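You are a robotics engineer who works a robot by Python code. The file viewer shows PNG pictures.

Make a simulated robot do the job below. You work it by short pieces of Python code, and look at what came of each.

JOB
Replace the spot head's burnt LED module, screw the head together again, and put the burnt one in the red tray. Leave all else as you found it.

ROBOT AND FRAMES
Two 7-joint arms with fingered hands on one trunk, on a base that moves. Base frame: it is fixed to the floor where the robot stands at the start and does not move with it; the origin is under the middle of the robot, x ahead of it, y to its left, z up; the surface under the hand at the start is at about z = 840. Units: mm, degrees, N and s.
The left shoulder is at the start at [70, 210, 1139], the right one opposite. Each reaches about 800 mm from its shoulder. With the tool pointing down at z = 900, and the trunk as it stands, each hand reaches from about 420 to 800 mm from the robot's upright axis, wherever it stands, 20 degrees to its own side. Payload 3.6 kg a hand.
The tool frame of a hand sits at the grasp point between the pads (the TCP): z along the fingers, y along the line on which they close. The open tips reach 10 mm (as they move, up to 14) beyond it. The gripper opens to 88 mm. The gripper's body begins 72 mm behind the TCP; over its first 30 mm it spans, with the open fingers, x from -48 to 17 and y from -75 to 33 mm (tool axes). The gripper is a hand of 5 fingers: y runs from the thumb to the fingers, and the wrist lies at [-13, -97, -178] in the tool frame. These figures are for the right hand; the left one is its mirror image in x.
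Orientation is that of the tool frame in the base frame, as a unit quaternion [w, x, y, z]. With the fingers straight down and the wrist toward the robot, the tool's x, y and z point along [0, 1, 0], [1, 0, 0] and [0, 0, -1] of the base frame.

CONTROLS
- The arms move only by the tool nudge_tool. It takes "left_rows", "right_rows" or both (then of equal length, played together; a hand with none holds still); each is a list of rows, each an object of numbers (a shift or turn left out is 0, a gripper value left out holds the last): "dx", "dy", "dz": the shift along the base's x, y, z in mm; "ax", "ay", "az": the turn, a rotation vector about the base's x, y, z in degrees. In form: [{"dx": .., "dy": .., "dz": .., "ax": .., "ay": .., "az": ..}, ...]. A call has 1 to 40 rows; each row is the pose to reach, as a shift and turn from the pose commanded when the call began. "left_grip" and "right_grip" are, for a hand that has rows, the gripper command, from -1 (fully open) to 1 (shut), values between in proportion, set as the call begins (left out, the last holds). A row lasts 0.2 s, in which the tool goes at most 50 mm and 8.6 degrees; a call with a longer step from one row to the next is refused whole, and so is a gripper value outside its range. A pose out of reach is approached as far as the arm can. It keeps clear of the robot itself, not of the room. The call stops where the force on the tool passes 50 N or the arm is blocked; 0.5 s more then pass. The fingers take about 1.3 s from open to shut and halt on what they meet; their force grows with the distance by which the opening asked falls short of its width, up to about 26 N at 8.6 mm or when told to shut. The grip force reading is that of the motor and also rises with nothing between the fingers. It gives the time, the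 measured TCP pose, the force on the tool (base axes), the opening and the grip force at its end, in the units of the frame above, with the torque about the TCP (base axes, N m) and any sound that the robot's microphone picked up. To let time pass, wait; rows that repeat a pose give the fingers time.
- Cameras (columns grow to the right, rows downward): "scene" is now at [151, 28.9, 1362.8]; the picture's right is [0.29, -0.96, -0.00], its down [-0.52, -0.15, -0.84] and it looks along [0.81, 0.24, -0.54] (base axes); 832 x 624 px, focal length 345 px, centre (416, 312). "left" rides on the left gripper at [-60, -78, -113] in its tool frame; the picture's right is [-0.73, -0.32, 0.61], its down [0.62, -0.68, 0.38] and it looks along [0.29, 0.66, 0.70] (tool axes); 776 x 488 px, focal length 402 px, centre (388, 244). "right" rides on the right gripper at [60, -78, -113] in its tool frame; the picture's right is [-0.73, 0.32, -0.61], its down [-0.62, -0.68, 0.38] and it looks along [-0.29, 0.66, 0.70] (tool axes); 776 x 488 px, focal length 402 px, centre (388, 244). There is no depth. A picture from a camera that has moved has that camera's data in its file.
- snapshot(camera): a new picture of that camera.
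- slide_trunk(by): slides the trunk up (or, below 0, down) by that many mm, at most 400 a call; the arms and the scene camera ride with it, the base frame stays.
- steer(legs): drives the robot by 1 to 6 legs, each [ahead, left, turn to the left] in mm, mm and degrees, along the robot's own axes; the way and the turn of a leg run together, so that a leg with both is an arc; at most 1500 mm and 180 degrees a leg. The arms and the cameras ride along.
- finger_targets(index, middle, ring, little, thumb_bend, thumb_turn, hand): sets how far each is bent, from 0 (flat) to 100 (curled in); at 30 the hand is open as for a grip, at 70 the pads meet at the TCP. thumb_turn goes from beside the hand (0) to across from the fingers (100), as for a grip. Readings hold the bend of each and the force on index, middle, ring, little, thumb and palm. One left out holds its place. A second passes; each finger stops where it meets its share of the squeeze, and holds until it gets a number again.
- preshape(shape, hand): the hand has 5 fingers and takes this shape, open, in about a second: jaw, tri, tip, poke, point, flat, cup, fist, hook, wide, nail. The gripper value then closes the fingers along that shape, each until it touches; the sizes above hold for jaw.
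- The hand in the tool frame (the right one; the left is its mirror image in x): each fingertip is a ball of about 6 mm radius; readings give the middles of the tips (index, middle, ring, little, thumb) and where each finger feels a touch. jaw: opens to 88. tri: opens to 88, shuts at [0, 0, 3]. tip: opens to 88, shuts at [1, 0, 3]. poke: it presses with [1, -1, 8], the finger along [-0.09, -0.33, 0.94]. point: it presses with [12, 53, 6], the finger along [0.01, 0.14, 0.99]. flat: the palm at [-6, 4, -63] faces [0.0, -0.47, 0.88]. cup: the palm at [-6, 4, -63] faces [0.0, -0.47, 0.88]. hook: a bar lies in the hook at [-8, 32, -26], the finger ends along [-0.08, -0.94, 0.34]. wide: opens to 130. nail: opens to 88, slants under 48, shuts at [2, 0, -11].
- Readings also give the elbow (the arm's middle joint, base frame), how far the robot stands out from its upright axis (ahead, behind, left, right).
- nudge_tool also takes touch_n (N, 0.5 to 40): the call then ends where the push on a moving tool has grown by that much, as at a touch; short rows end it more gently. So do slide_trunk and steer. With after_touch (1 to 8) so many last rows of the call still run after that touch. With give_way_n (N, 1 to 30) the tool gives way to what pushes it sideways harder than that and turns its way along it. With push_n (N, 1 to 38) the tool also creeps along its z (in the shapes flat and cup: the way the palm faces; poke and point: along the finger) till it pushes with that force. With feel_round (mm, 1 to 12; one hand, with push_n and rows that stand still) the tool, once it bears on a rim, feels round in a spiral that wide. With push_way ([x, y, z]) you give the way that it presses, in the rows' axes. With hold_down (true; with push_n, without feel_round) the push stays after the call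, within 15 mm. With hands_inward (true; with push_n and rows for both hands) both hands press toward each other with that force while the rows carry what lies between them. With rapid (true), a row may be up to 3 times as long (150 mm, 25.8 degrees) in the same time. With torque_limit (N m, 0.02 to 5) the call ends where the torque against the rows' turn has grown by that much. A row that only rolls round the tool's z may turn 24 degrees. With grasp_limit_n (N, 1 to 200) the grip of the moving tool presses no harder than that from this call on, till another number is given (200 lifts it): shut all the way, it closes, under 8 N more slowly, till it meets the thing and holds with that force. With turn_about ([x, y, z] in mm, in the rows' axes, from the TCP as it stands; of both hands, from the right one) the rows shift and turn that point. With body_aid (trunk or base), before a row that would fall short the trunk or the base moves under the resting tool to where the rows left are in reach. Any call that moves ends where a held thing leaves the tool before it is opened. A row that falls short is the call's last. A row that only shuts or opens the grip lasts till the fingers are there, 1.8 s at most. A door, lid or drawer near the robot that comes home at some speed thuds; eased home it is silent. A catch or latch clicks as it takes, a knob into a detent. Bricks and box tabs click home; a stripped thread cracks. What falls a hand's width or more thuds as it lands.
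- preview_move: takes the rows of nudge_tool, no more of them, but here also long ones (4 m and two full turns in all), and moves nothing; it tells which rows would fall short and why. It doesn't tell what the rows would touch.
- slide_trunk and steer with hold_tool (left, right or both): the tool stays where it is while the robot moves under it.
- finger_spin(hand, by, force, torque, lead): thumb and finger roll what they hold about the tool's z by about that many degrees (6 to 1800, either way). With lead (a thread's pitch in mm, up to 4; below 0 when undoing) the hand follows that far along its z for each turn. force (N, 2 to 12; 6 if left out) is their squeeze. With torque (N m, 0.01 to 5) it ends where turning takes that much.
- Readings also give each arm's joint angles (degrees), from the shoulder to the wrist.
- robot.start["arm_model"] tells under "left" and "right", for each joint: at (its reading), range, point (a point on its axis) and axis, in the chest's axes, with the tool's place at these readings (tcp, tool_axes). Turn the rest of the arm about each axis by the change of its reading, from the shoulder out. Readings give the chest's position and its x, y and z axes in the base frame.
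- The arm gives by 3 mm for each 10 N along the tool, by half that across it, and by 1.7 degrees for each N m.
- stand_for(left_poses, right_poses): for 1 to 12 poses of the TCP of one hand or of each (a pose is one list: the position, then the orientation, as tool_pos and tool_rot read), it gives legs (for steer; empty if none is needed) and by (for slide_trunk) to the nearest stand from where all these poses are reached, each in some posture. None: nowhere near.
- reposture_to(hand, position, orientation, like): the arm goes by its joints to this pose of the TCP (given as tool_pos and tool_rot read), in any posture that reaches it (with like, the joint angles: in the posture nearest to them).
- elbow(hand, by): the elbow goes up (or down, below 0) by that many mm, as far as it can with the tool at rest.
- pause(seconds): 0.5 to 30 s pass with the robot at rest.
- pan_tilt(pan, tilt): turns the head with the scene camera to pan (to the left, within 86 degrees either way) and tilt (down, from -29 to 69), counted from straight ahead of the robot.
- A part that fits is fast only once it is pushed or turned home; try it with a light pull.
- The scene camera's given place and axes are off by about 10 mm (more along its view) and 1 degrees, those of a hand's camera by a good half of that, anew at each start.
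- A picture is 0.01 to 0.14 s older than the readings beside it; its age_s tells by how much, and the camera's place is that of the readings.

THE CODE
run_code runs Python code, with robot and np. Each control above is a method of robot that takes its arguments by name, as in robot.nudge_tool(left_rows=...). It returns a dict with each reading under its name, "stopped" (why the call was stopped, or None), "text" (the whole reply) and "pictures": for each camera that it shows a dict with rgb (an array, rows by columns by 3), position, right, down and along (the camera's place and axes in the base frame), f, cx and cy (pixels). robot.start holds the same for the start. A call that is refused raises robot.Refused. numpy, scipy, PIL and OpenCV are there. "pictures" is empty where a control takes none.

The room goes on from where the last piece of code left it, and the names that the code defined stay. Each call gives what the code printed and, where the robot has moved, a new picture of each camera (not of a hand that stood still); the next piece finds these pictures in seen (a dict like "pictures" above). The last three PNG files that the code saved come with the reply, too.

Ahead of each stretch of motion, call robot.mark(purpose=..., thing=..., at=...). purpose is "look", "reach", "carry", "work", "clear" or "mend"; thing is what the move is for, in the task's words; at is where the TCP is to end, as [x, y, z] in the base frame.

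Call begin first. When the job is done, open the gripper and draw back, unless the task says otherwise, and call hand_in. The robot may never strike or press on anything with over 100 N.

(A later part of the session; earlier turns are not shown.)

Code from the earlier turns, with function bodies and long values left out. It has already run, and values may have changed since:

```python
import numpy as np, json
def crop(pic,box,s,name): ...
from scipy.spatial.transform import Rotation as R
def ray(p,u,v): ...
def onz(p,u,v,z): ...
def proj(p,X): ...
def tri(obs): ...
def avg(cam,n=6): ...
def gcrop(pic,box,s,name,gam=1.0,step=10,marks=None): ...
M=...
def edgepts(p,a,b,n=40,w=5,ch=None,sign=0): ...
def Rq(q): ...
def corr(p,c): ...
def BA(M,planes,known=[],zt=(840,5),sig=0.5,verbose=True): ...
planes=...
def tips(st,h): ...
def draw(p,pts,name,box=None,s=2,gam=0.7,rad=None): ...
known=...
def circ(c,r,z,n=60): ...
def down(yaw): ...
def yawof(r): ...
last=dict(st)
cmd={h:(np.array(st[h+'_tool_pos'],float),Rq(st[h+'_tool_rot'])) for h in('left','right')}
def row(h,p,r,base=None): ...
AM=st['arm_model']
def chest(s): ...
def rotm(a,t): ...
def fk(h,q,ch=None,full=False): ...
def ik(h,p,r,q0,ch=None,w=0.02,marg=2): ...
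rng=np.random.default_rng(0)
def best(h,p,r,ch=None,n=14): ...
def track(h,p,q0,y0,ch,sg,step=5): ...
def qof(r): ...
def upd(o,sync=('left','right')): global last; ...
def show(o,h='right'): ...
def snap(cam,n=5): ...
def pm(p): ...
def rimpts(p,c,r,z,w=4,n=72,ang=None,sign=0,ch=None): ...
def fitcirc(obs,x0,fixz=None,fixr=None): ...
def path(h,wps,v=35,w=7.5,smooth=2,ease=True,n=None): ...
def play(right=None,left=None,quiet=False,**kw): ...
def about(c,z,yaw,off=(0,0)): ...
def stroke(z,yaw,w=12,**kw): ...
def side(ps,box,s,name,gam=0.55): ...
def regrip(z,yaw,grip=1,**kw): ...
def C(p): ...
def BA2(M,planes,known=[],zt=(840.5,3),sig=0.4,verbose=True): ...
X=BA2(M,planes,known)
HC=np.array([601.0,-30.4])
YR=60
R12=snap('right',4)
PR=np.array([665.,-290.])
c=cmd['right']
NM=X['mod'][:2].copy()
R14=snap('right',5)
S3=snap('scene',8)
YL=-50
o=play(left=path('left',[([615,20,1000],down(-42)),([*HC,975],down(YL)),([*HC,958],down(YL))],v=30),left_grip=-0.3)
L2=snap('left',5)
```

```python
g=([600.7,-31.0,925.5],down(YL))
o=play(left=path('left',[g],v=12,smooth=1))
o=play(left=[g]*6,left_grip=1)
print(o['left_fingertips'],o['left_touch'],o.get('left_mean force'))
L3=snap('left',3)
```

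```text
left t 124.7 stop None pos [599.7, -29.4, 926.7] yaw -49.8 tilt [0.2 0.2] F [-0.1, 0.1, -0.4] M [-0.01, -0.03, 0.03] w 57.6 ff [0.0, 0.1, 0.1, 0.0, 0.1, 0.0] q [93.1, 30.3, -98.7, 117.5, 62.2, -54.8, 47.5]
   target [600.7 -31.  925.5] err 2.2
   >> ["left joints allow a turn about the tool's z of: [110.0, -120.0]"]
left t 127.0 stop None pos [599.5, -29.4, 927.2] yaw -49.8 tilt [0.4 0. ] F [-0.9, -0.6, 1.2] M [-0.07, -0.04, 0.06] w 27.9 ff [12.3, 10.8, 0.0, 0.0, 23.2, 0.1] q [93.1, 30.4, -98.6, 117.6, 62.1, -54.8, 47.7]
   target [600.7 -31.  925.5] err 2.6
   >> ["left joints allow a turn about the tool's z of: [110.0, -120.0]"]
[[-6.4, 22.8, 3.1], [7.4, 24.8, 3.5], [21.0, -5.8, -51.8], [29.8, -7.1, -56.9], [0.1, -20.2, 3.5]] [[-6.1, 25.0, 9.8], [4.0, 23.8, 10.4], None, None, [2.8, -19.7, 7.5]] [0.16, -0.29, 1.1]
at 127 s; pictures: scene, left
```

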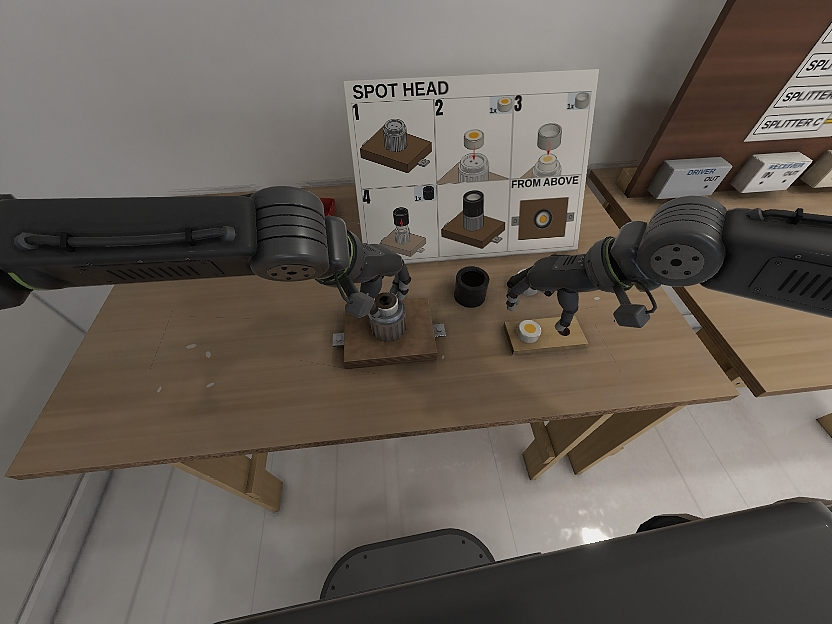

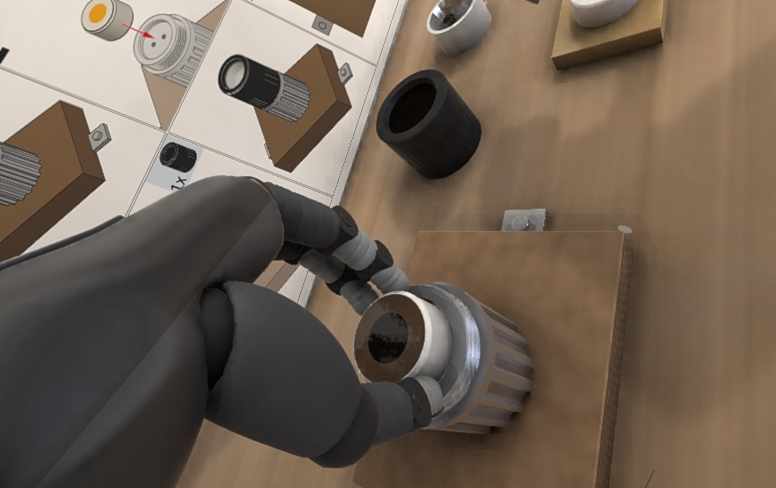

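```python
draw(L3,[],'a.png',(330,240,540,440),5,0.7)
robot.mark(purpose='mend',thing="the burnt LED module",at=[*HC,929])
g=([600.7,-31.0,928.5],down(YL))
o=play(left=[cmd['left'],g,g],left_grip=-0.1)
o=play(left=[g]*5,left_grip=1)
print(o['left_fingertips'],o['left_touch'],o.get('left_mean force'))
L4=snap('left',3);draw(L4,[],'b.png',(330,240,540,440),5,0.7);
```

```text
left t 128.5 stop None pos [599.2, -30.3, 929.4] yaw -49.9 tilt [0.2 0.2] F [-0.2, 0.5, 0.9] M [-0.06, 0.02, -0.01] w 48.6 ff [0.0, 0.0, 0.0, 0.0, 0.0, 0.1] q [93.4, 30.2, -98.5, 117.5, 62.6, -55.0, 47.5]
   target [600.7 -31.  928.5] err 1.9
   >> ["left joints allow a turn about the tool's z of: [110.0, -120.0]"]
left t 130.5 stop None pos [599.3, -30.2, 929.7] yaw -49.9 tilt [0.3 0.1] F [-1.4, -1.0, 0.1] M [-0.04, 0.04, -0.07] w 22.8 ff [12.8, 12.8, 0.1, 0.0, 24.8, 0.0] q [93.4, 30.3, -98.4, 117.5, 62.7, -54.9, 47.3]
   target [600.7 -31.  928.5] err 2.0
   >> ["left joints allow a turn about the tool's z of: [110.0, -120.0]"]
[[-7.8, 18.9, 3.8], [8.4, 20.7, 3.5], [19.7, -5.6, -52.2], [30.1, -6.1, -58.9], [0.6, -20.8, 1.7]] [[-6.0, 16.8, 4.9], [6.7, 17.4, 3.1], None, None, [-0.2, -16.8, 1.9]] [0.02, -0.41, 0.06]
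at 131 s; pictures: scene, left, a.png, b.png
```

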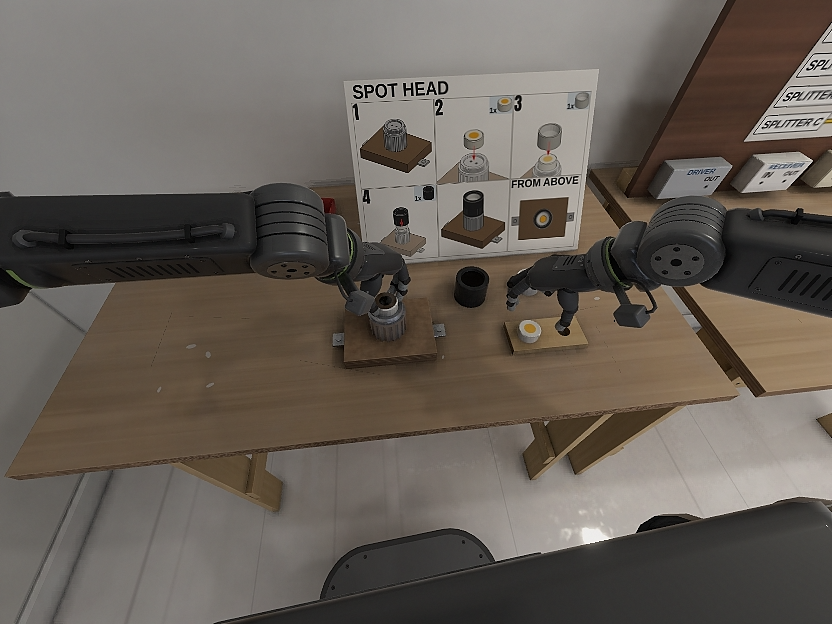

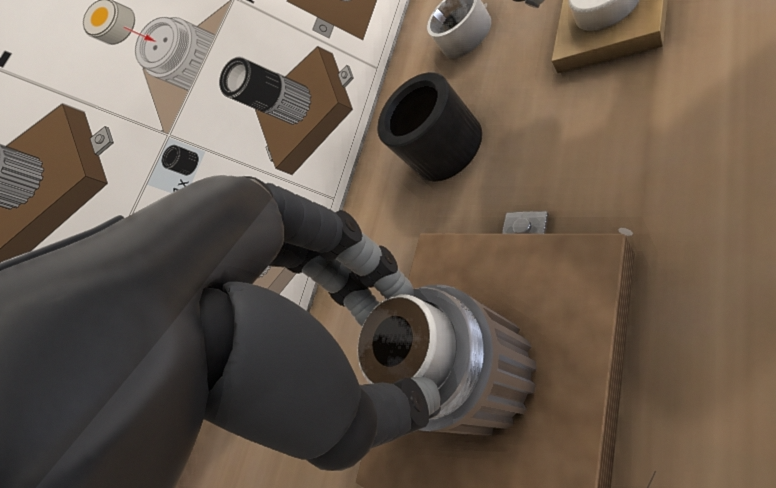

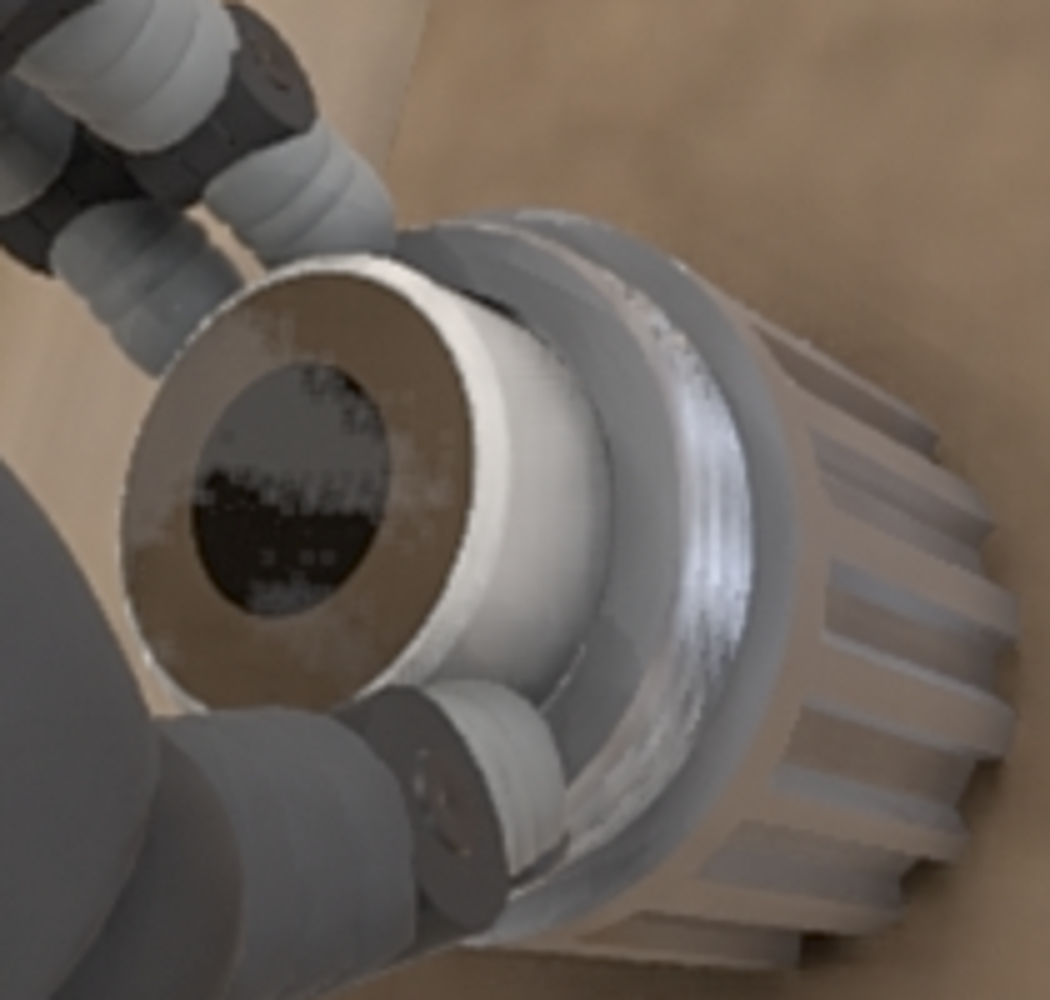

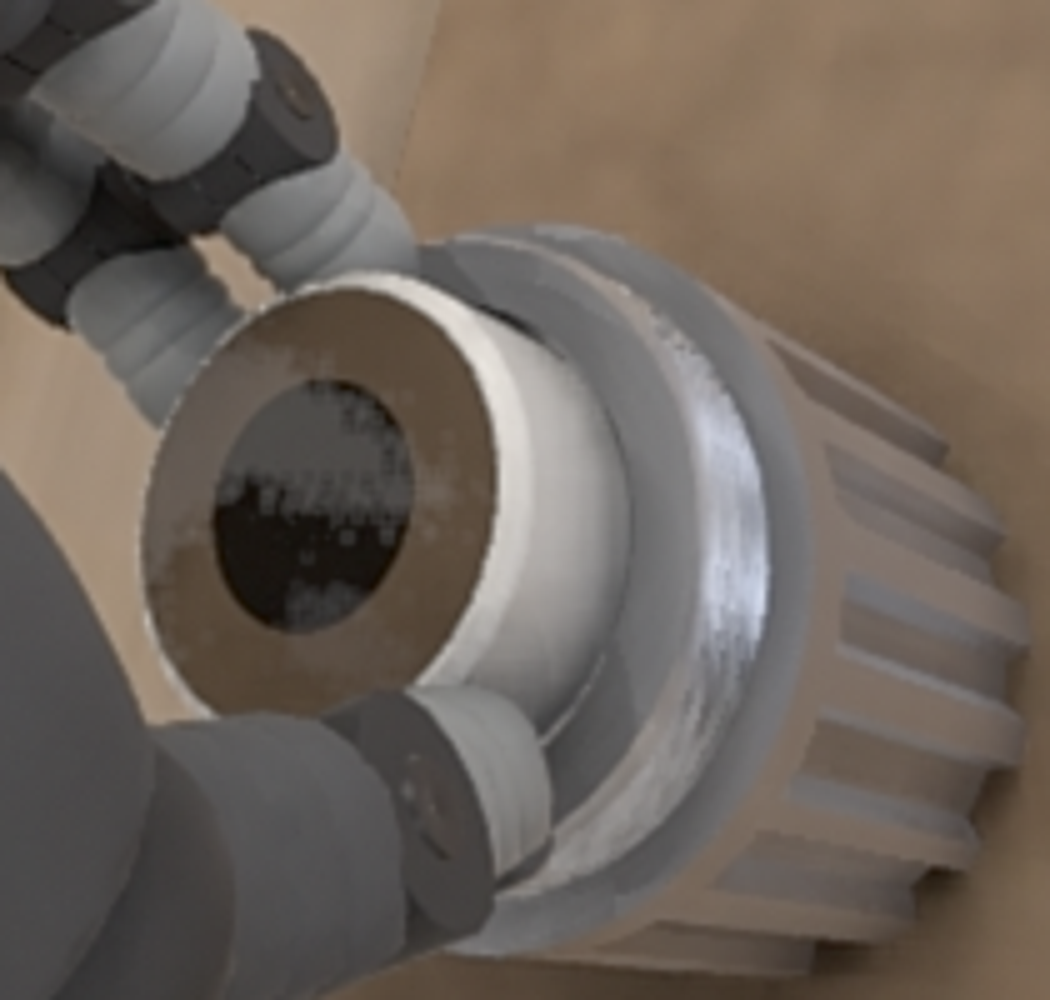

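```python
robot.mark(purpose='work',thing="the burnt LED module",at=[*HC,955])
o=play(left=path('left',[([600.7,-31.0,941],down(YL)),([600.7,-31.0,952],down(YL))],v=2.5,smooth=1),touch_n=20)
print(o['left_fingertips'],o['left_touch'])
```

```text
left t 133.3 stop None pos [601.1, -31.2, 951.9] yaw -49.8 tilt [0.2 0.2] F [0.2, 0.5, 0.5] M [0.01, -0.01, -0.01] w 22.2 ff [12.3, 13.8, 0.0, 0.1, 25.3, 0.0] q [95.8, 30.5, -96.4, 117.6, 66.6, -56.6, 46.1]
   target [600.7 -31.  952. ] err 0.5
   >> ["left joints allow a turn about the tool's z of: [110.0, -120.0]", 'heard: pop']
[[-7.8, 18.9, 3.8], [7.6, 19.0, 3.3], [21.2, -4.0, -55.8], [31.4, -5.3, -58.5], [-1.1, -20.8, 3.6]] [[-6.1, 17.4, 4.2], [7.7, 16.5, 2.8], None, None, [-0.7, -17.2, 2.6]]
at 133 s; pictures: scene, left
```

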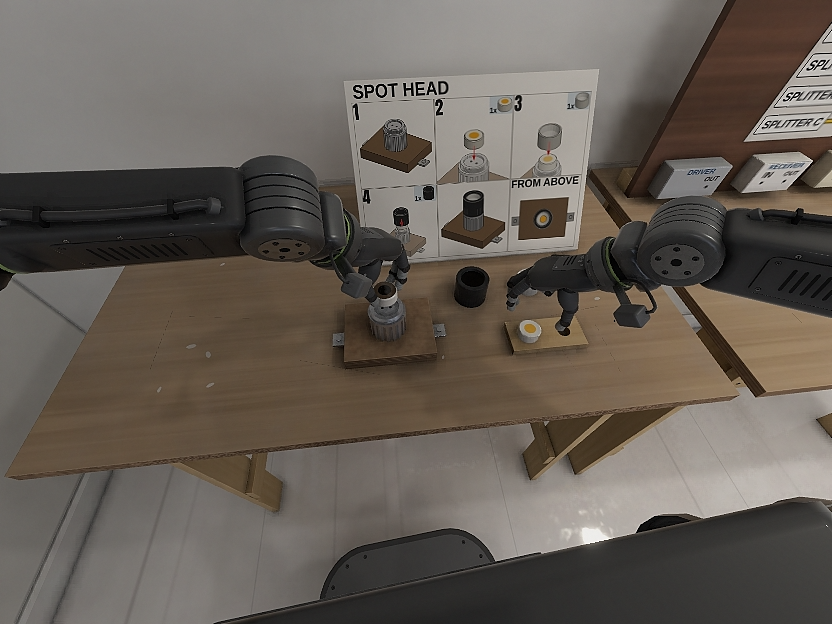

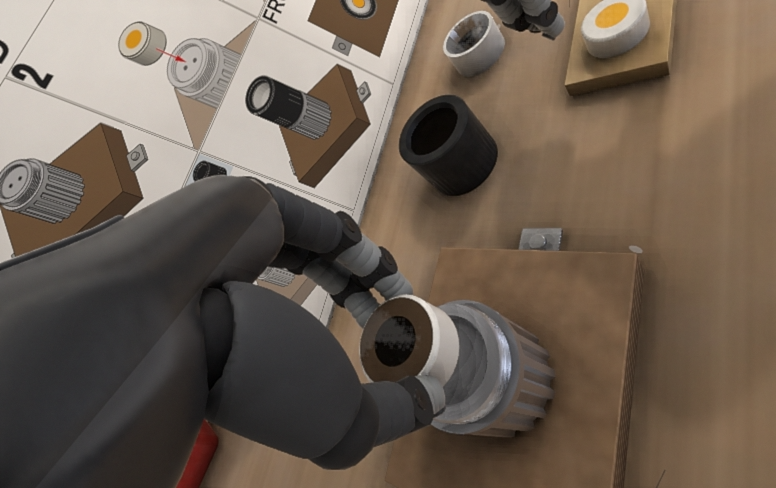

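```python
L5=snap('left',3)
# left camera in tool frame
def camtool(p,pos,rot):
    q=C(p);return rot.inv().apply(q['position']-np.array(pos)),rot.inv().apply(np.array([q['right'],q['down'],q['along']]))
LCp,LCa=camtool(L5,last['left_tool_pos'],Rq(last['left_tool_rot']));print(LCp,np.round(LCa,2))
def lcam(pos,rot):
    a=rot.apply(LCa);return dict(position=np.array(pos)+rot.apply(LCp),right=a[0],down=a[1],along=a[2],f=401.8,cx=388,cy=244)
SPH=[((0,0,5),30),((5,0,-45),58),((10,-30,-90),55),((13,-60,-130),45),((13,-97,-178),50),((-60,-78,-113),30)]
def free(uv): 
    u,v=uv;return (60<u<720) and (45<v<440) and (v<130 or u>500 or (u>430 and v<220))
r0=down(YL);cands=[]
for i in range(60000):
    pos=rng.uniform([520,30,880],[740,260,1020]);rv=rng.normal(0,25,3);rot=R.from_rotvec(np.radians(rv))*r0
    c=lcam(pos,rot)
    if not 945<c['position'][2]<985: continue
    pts=np.array([[*HC,915],[*HC,1010]])
    if np.any((pts-c['position'])@c['along']<50): continue
    uv=proj(c,pts)
    if not(free(uv[0]) and free(uv[1]) and free(uv.mean(0))): continue
    ok=True
    for s,r in SPH:
        w=pos+rot.apply(s);d=np.linalg.norm(w[:2]-HC)
        if w[2]-r<868 or d-r<(140 if w[2]+r>1005 else 85) or (w[0]+r>750 and w[1]-r<10): ok=False;break
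    if not ok: continue
    dist=np.linalg.norm(c['position'][:2]-HC)
    cands.append((dist+1.0*np.linalg.norm(rv),pos,rv,c['position'],uv))
cands.sort(key=lambda a:a[0])
ql=np.array(last['left_joint angles']);lo,hi=np.array(AM['left']['range']).T
for cnd in cands[:10]:
    q,e=ik('left',cnd[1],R.from_rotvec(np.radians(cnd[2]))*r0,ql)
    print(round(cnd[0]),cnd[1],cnd[2],cnd[3],cnd[4].ravel(),'q',np.round(q),round(e,1),'elbow',fk('left',q,full=True)[2][3])
```

```text
[ -61.3  -69.5 -114.8] [[-0.7 -0.3  0.6]
 [ 0.6 -0.7  0.4]
 [ 0.3  0.7  0.7]]
284 [654.8  77.  920.9] [-53.9  -2.3 -15.4] [579.2 196.  964. ] [573.7 254.5 522.9  77.7] q [  89.   49. -122.   92.   33.   45.   67.] 0.0 elbow [ 441.7  424.2 1111.2]
285 [595.   94.  908.5] [-39.9   2.1 -14.6] [522.7 198.8 983. ] [451.6 205.1 395.6  46.6] q [ 34.  56. -46. 109. 121. -43. -42.] 0.0 elbow [345.6 450.8 985.2]
294 [549.5  96.3 903.9] [-25.5 -24.7  -4.9] [424.6 157.5 953.2] [432.2 181.3 318.7  71.9] q [ 44.  74. -74. 138.   6. -15.  54.] 0.1 elbow [ 306.   495.8 1054.9]
296 [627.7 114.  921.7] [-58.3  -8.6  17.4] [508.2 184.8 971.1] [673.  283.2 663.9  82.6] q [ 61.  69. -94. 118.  83.  21.  18.] 0.0 elbow [ 341.7  484.9 1063.1]
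297 [549.4  85.7 918.7] [-48.5 -27.   31.6] [408.2 100.8 958.5] [583.4 248.3 531.1  74.9] q [  57.   64. -107.  142.  -55.  -60.  129.] 3.9 elbow [ 349.6  473.4 1036.9]
300 [561.3 106.1 910.5] [-33.4 -16.4  -6.1] [449.3 183.3 967.5] [454.9 192.8 366.2  66.5] q [  72.   75. -101.  130.   48.    2.   26.] 0.0 elbow [ 323.1  497.8 1092.8]
303 [590.   98.7 906. ] [-54.8   4.9   6.1] [500.3 195.8 971.5] [519.4 237.8 517.7  68.8] q [  82.   66. -117.  115.   46.   23.   59.] 0.0 elbow [ 367.5  478.7 1097.7]
309 [635.6  95.2 911.7] [-52.1  13.8 -18.3] [591.7 221.  975. ] [502.  242.7 489.4  81.2] q [  95.   44. -132.   85.   27.   56.   84.] 0.0 elbow [ 457.6  407.5 1131.2]
319 [630.9 122.6 914.9] [-50.9   5.9  -7.3] [557.6 233.2 979.3] [548.8 228.2 532.7  70.8] q [ 23.  44. -25.  98. 121. -55. -39.] 0.0 elbow [335.5 415.6 932.5]
320 [659.1 138.5 936.6] [-52.2 -21.7  -3.5] [542.8 226.7 957.7] [695.1 218.9 608.9  63.6] q [  76.   66. -106.  105.   44.   33.   42.] 0.0 elbow [ 366.5  477.9 1088.1]
at 133 s; pictures: none, as the robot has not moved
```

```python
LW=(np.array([650.,88,925]),R.from_rotvec(np.radians([-54,-4,-10]))*r0)
LM=(np.array([622.,12,958]),R.from_rotvec(np.radians([-12,-1,-2]))*r0)
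c=lcam(*LW);print(c['position'],proj(c,np.array([[*HC,915],[*HC,1010],[*HC,1040]])))
print(robot.preview_move(left_rows=[row('left',*x) for x in path('left',[LM,LW],v=20,w=6)])['text'])
robot.mark(purpose='carry',thing="the burnt LED module",at=[float(a) for a in LW[0]])
o=play(left=path('left',[LM],v=20,w=6,smooth=1))
L6=snap('left',6);S4=snap('scene',8)
u,v=proj(C(L6),[*HC,915]);print(u,v)
gcrop(L6,(int(u)-80,int(v)-80,int(u)+80,int(v)+80),7,'a.png',0.7)
gcrop(S4,(360,280,420,350),12,'b.png',0.7)
```

```text
[564.2 199.7 968.8] [[588.8 259.3]
 [542.2  83.8]
 [526.8  26. ]]
every row is in reach
left fingertips at the last pose, as now bent (base frame): [[652.0, 74.0, 939.0], [666.0, 79.0, 933.0], [666.0, 142.0, 946.0], [675.0, 148.0, 943.0], [638.0, 97.0, 909.0]]
left t 134.6 stop None pos [621.5, 14.2, 960.7] yaw -51.3 tilt [  0.7 -11.9] F [-0.2, 0.3, -0.5] M [0.01, 0.04, 0.07] w 22.0 ff [12.6, 15.0, 0.0, 0.0, 25.4, 0.0] q [91.9, 44.8, -95.4, 119.0, 71.4, -40.8, 33.5]
   target [622.  12. 958.] err 3.5
   >> ["left joints allow a turn about the tool's z of: [110.0, -170.0]"]
517.3372275451809 294.8401871288344
at 135 s; pictures: scene, left, a.png, b.png
```

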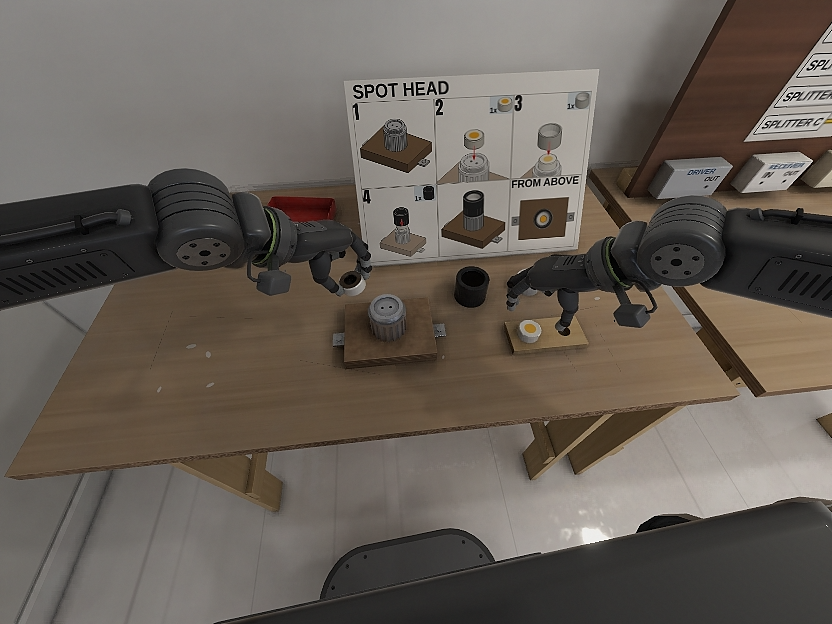

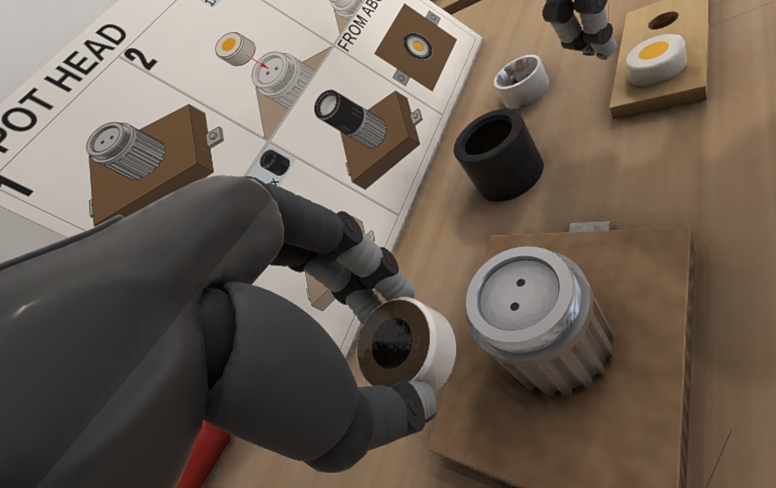

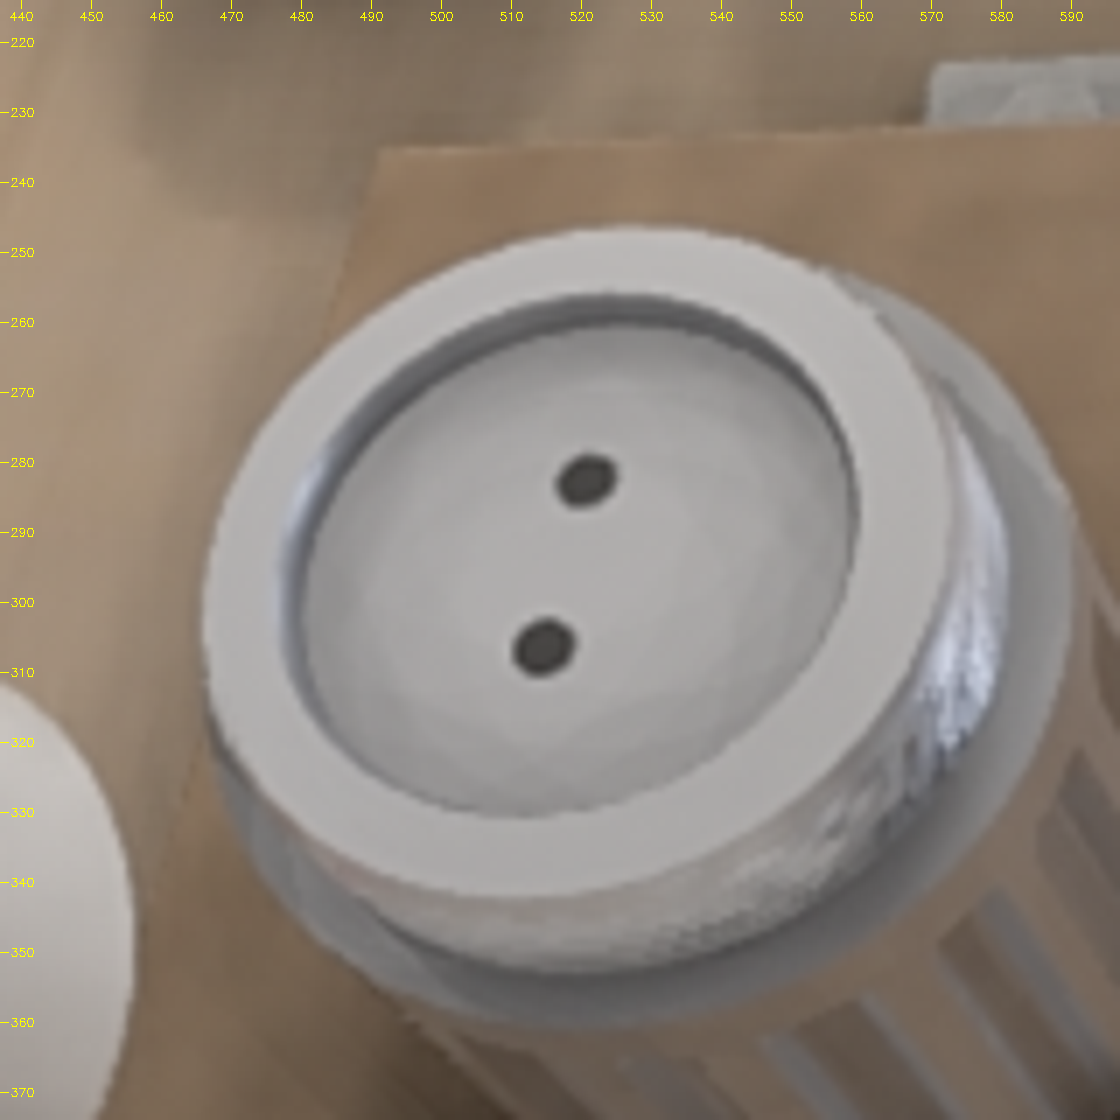

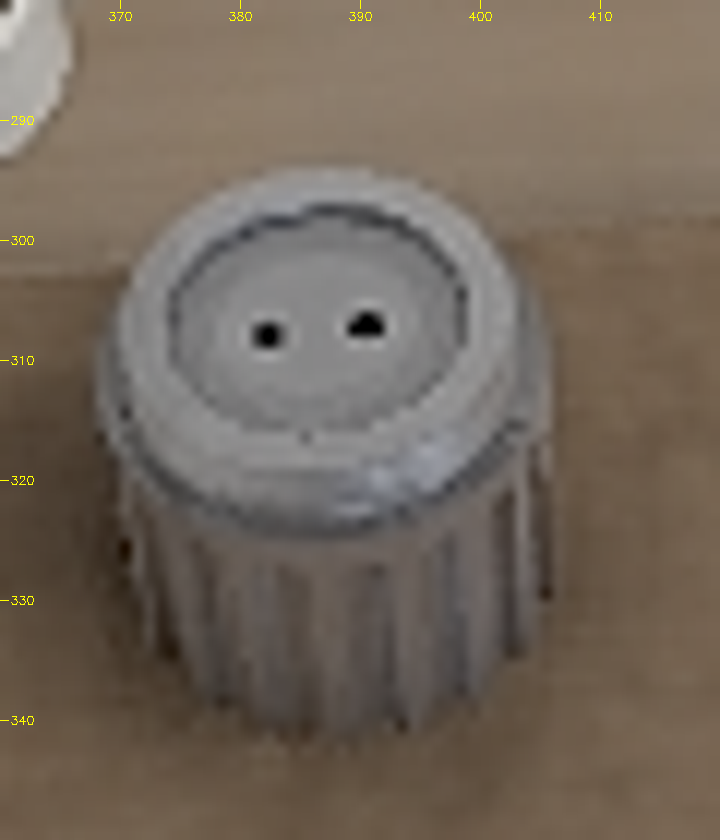

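```python
o=play(left=path('left',[LW],v=20,w=7)+[LW])
L7=snap('left',6)
gcrop(L6,(420,210,720,470),4,'a.png',0.7,20,pm(L6))
gcrop(L7,(480,120,776,440),4,'b.png',0.7,20,pm(L7))
gcrop(L2,(430,60,690,270),5,'c.png',0.7,20,pm(L2))
```

```text
left t 137.6 stop None pos [649.9, 89.8, 925.2] yaw -45.9 tilt [ -0.7 -46.5] F [-0.2, 0.1, 0.5] M [0.01, -0.01, 0.01] w 22.5 ff [13.3, 14.0, 0.1, 0.0, 25.0, 0.1] q [36.3, 51.1, -49.2, 97.9, 146.3, -37.8, -64.5]
   target [650.  88. 925.] err 1.8
   >> ["left joints allow a turn about the tool's z of: [50.0, -30.0]"]
at 138 s; pictures: scene, left, a.png, b.png, c.png
```

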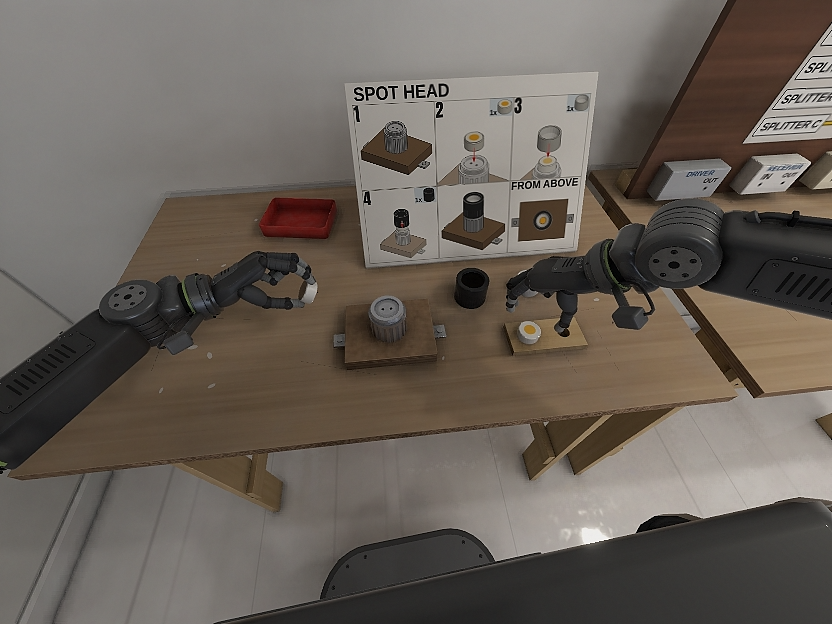

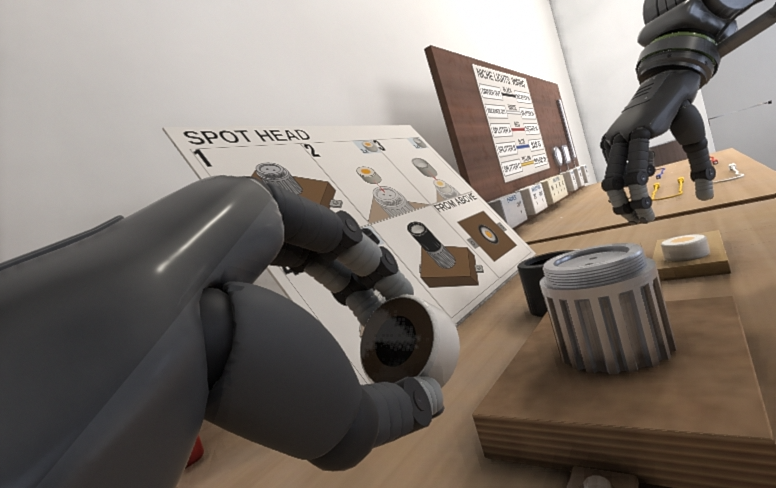

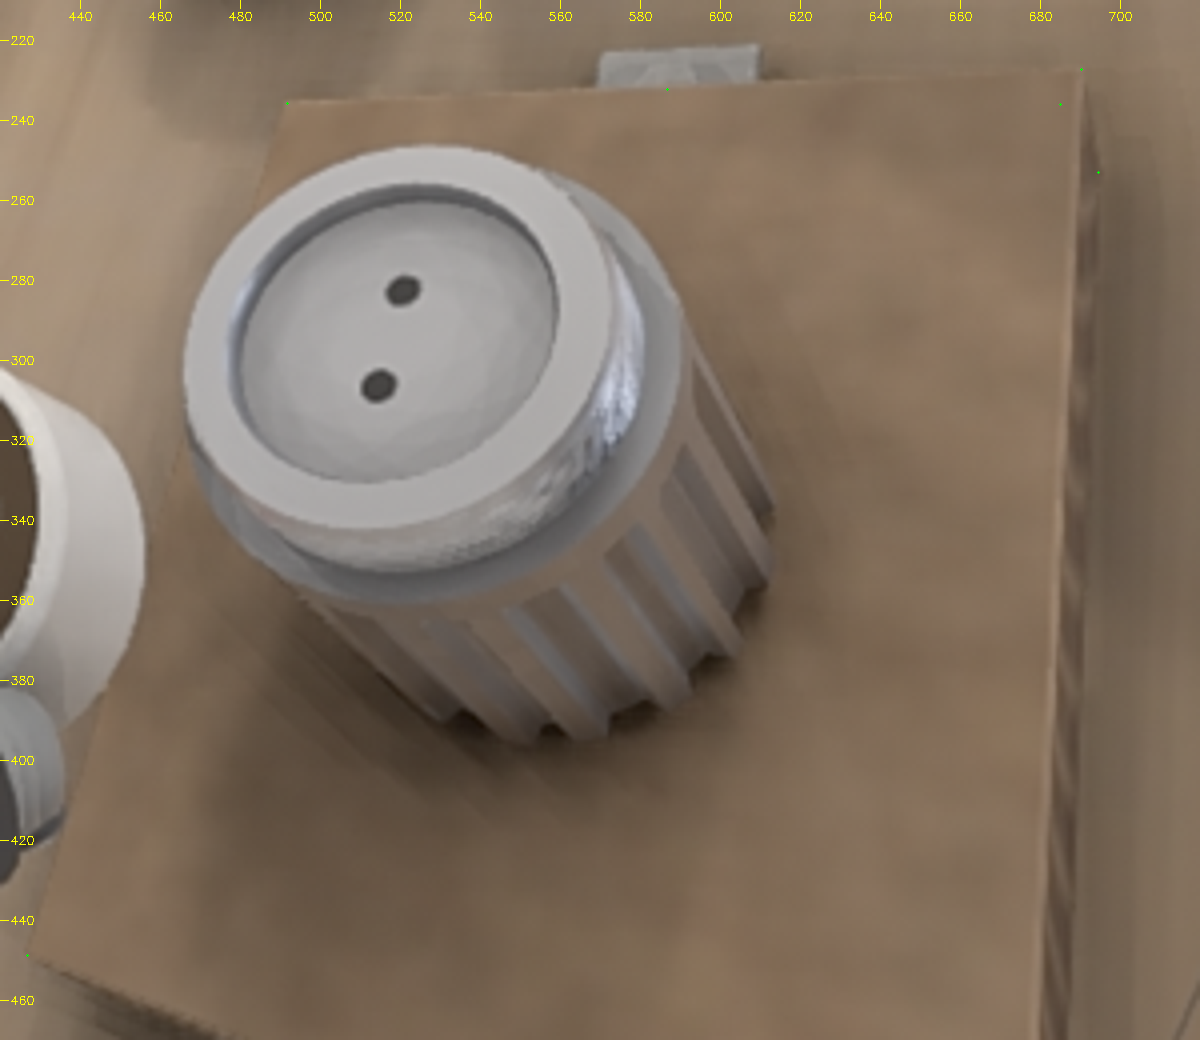

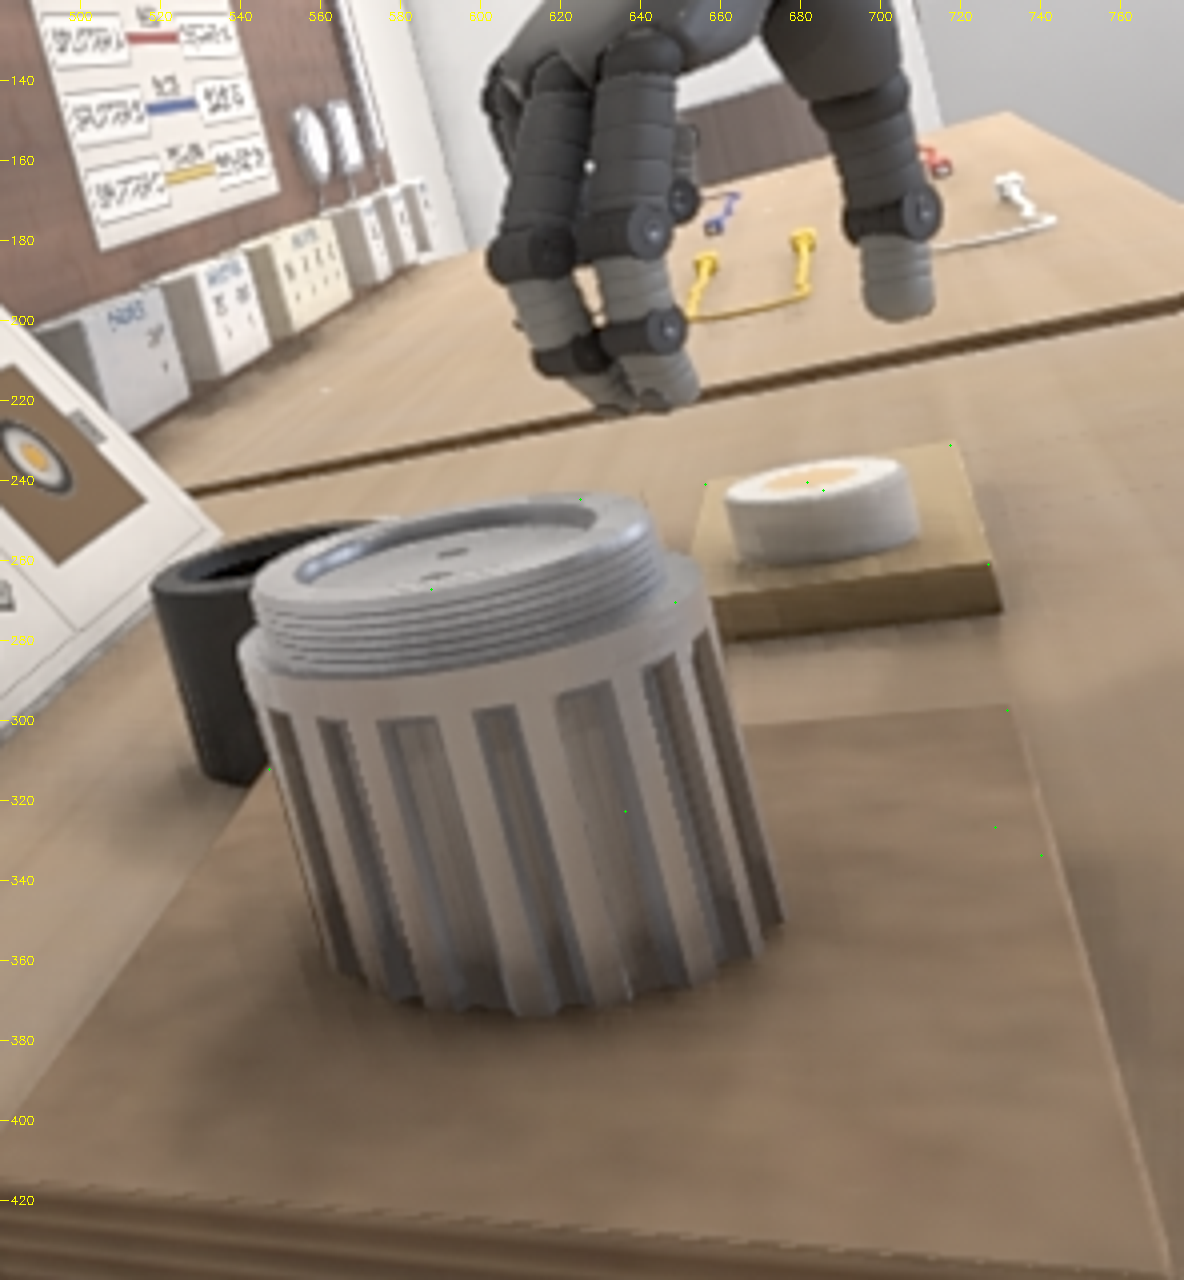

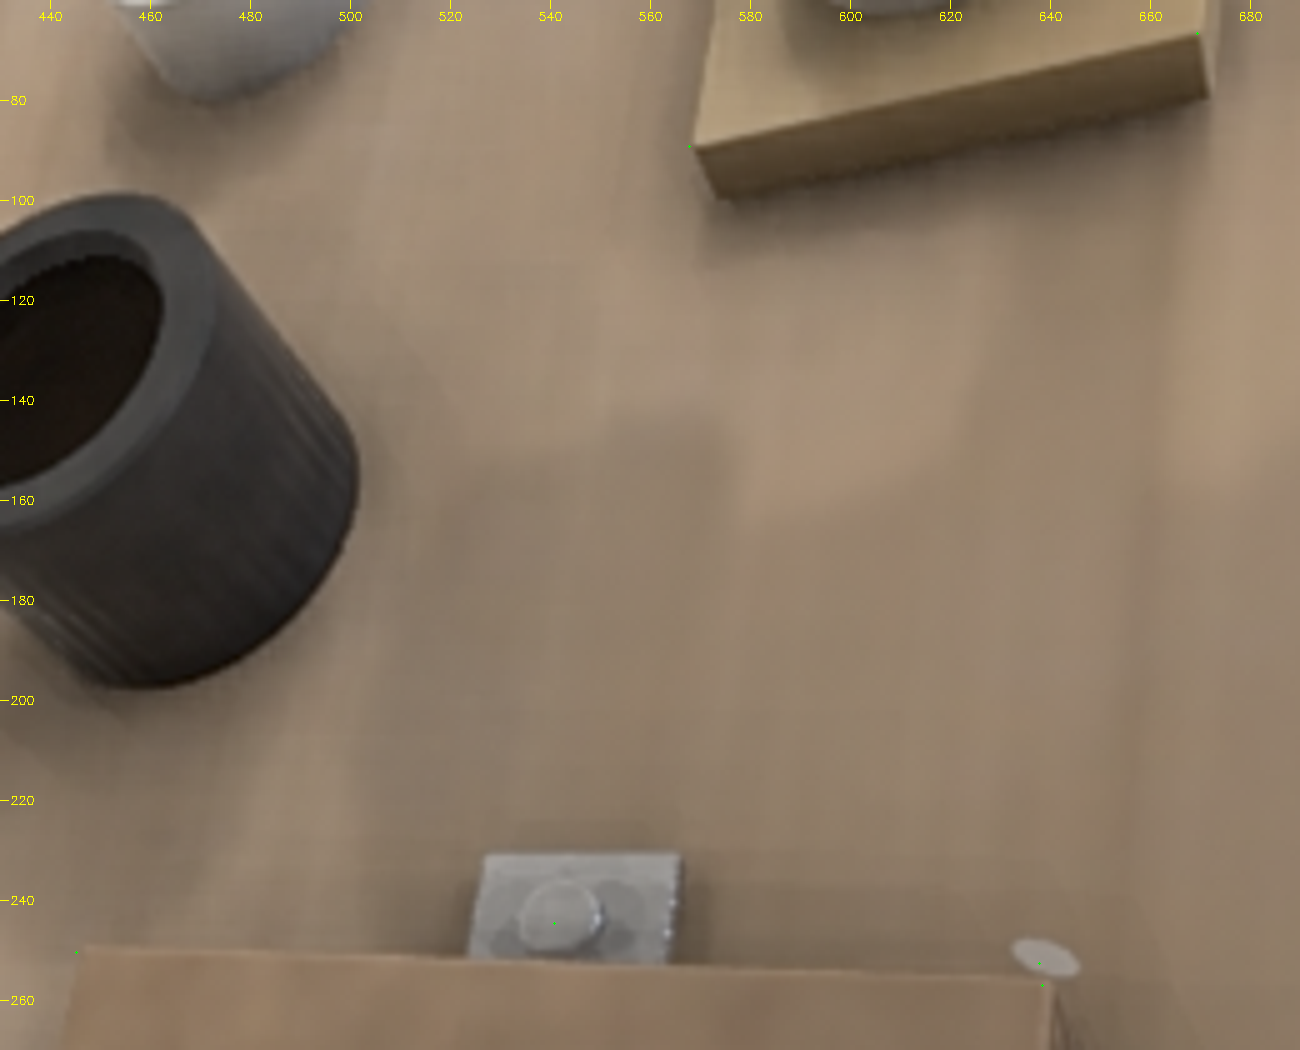

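```python
add={'brdFR':[(L6,491.3,235.3),(L2,447,249.3)],'brdNR':[(L6,690.2,227.2),(L7,732.6,296.3),(L2,640,255.7)],'brdFL':[(L6,428.2,450)],'boltR':[(L2,542,243.3)],'spot1':[(L2,639,251.5)],
'blkFL':[(L2,569,89.3),(R14,352,275.3)],'blkNL':[(L2,669.8,66.5),(L7,727.8,260.8),(R14,245.7,280.2)],'blkNR':[(L7,718.3,230.3)],'mod':[(L7,682.3,239.7),(R14,334.2,332.2)]}
for k,v in add.items(): M[k]=M[k]+v
M['hA']=[(L6,514.7,306.5),(S4,382.3,307.9),(L7,588.8,264.1)]
M['hB']=[(L6,520.7,282.7),(S4,390.6,307.1),(L7,593.3,258.2)]
planes['holes']=['hA','hB']
X=BA2(M,planes,known)
cen=np.mean([X[k] for k in planes['board']],0);print(cen)
d=X['hA']-X['hB'];print('holes',(X['hA']+X['hB'])/2,np.linalg.norm(d),np.degrees(np.arctan2(d[1],d[0])))
d=X['brdNL']-X['brdNR'];print('board',np.degrees(np.arctan2(d[1],d[0])))
hc=(X['hA']+X['hB'])/2
a=rimpts(L6,hc,23.5,916.5,ang=np.arange(-100,20,5),w=4);b=rimpts(L6,hc,18,916.5,ang=np.arange(60,190,5),w=3)
for z in(915,916,917,918): print(z,fitcirc([(L6,a)],[*hc[:2],23.5,z],fixz=z),fitcirc([(L6,b)],[*hc[:2],18,z],fixz=z))
pts=np.vstack([circ(hc,23.3,916.5),circ(hc,18,916.5),circ(hc,18,hc[2]),circ(hc,27.5,907)])
draw(L6,pts,'a.png',(450,230,610,380),7);draw(L7,pts,'b.png',(530,220,680,310),8);
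```

```text
scene [0.14, 0.26, -0.03, -0.05, -0.01, 0.05]
right [0.24, 0.24, -0.24, -0.01, 0.04, -0.02]
scene [-0.07, -0.02, 0.12, 0.0, 0.0, -0.04]
left [-0.16, 0.07, -0.09, -0.05, -0.06, 0.0]
right [-0.37, -0.2, -0.22, 0.02, -0.06, -0.0]
left [-0.49, 0.27, -0.3, -0.03, -0.06, -0.01]
right [0.13, 0.19, 0.0, -0.01, -0.02, -0.09]
right [0.48, 0.37, 0.71, -0.1, 0.06, 0.06]
left [0.18, -0.27, 0.38, 0.02, 0.05, 0.08]
right [-0.33, -0.53, -0.11, 0.05, -0.05, 0.14]
right [0.46, 0.51, 0.35, -0.06, 0.08, -0.05]
left [0.05, -0.32, 0.19, 0.04, 0.02, -0.04]
right [0.25, 0.33, -0.01, -0.03, 0.03, -0.05]
right [-0.42, -0.08, -0.35, 0.0, -0.05, 0.03]
left [-0.01, 0.07, -0.19, -0.01, 0.01, 0.01]
scene [0.03, -0.2, 0.0, 0.09, 0.01, 0.01]
cost 32.795627003202256 {'scene': [5.49, 12.87, 8.75, -0.07, -0.28, -0.2], 'right': [0.33, 3.9, 3.63, -0.52, -0.24, 0.1], 'left': [-1.85, -8.77, 4.29, -0.27, 0.1, 0.31]} {'table': np.float64(840.2), 'board': np.float64(863.2), 'blk': np.float64(851.4), 'bolt': np.float64(845.9), 'holes': np.float64(914.2)}
mod [ 557.4 -248.6  867.8] 0.1
hole [ 553.7 -308.5  851.4] 0.2
blkFL [ 586.8 -220.7  851.4] 0.2
blkNL [ 531.7 -217.1  851.3] 0.3
blkNR [ 524.2 -336.6  851.4] 0.2
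blkFR [ 579.3 -340.   851.4] 0.2
brdFR [ 651.  -104.2  863.3] 0.4
brdNR [542.2 -97.5 863.2] 0.5
brdNRb [542.4 -96.9 840.3] 0.6
spot1 [ 546.3 -108.7  840.1] 0.2
boltR [ 595.8 -112.9  845.9] 0.4
boltL [606.   50.6 846. ] 0.5
brdFL [659.2  35.  863.2] 0.3
brdNL [550.6  41.6 863.2] 0.3
brdNLb [551.2  40.8 840.3] 0.5
spot2 [958.  220.7 840.2] 0.2
spot3 [901.5  -2.8 840.2] 0.2
spot4 [ 651.5 -314.2  840.3] 0.2
spot5 [ 615.9 -404.   840.2] 0.2
spot6 [559.5 242.9 840.3] 0.3
spot7 [614.8 255.8 840.2] 0.2
spot8 [635.6 286.1 840.2] 0.4
hA [601.6 -25.3 914.2] 0.1
hB [600.7 -37.2 914.2] 0.2
[600.7 -31.3 863.2]
holes [601.1 -31.2 914.2] 11.947413552269747 85.9806852977897
board 86.56819979246839
915 (array([602.2, -32.4,  23.8, 915. ]), np.float64(0.09672631644843835)) (array([602.1, -32.4,  18.9, 915. ]), np.float64(0.10770391298793051))
916 (array([601.7, -31.8,  23.7, 916. ]), np.float64(0.09672631950256547)) (array([601.6, -31.8,  18.8, 916. ]), np.float64(0.10770391663503752))
917 (array([601.2, -31.3,  23.5, 917. ]), np.float64(0.09672631940596743)) (array([601.1, -31.3,  18.7, 917. ]), np.float64(0.1077039132812265))
918 (array([600.7, -30.7,  23.4, 918. ]), np.float64(0.09672631982871223)) (array([600.7, -30.7,  18.5, 918. ]), np.float64(0.10770391398047682))
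at 138 s; pictures: a.png, b.png
```

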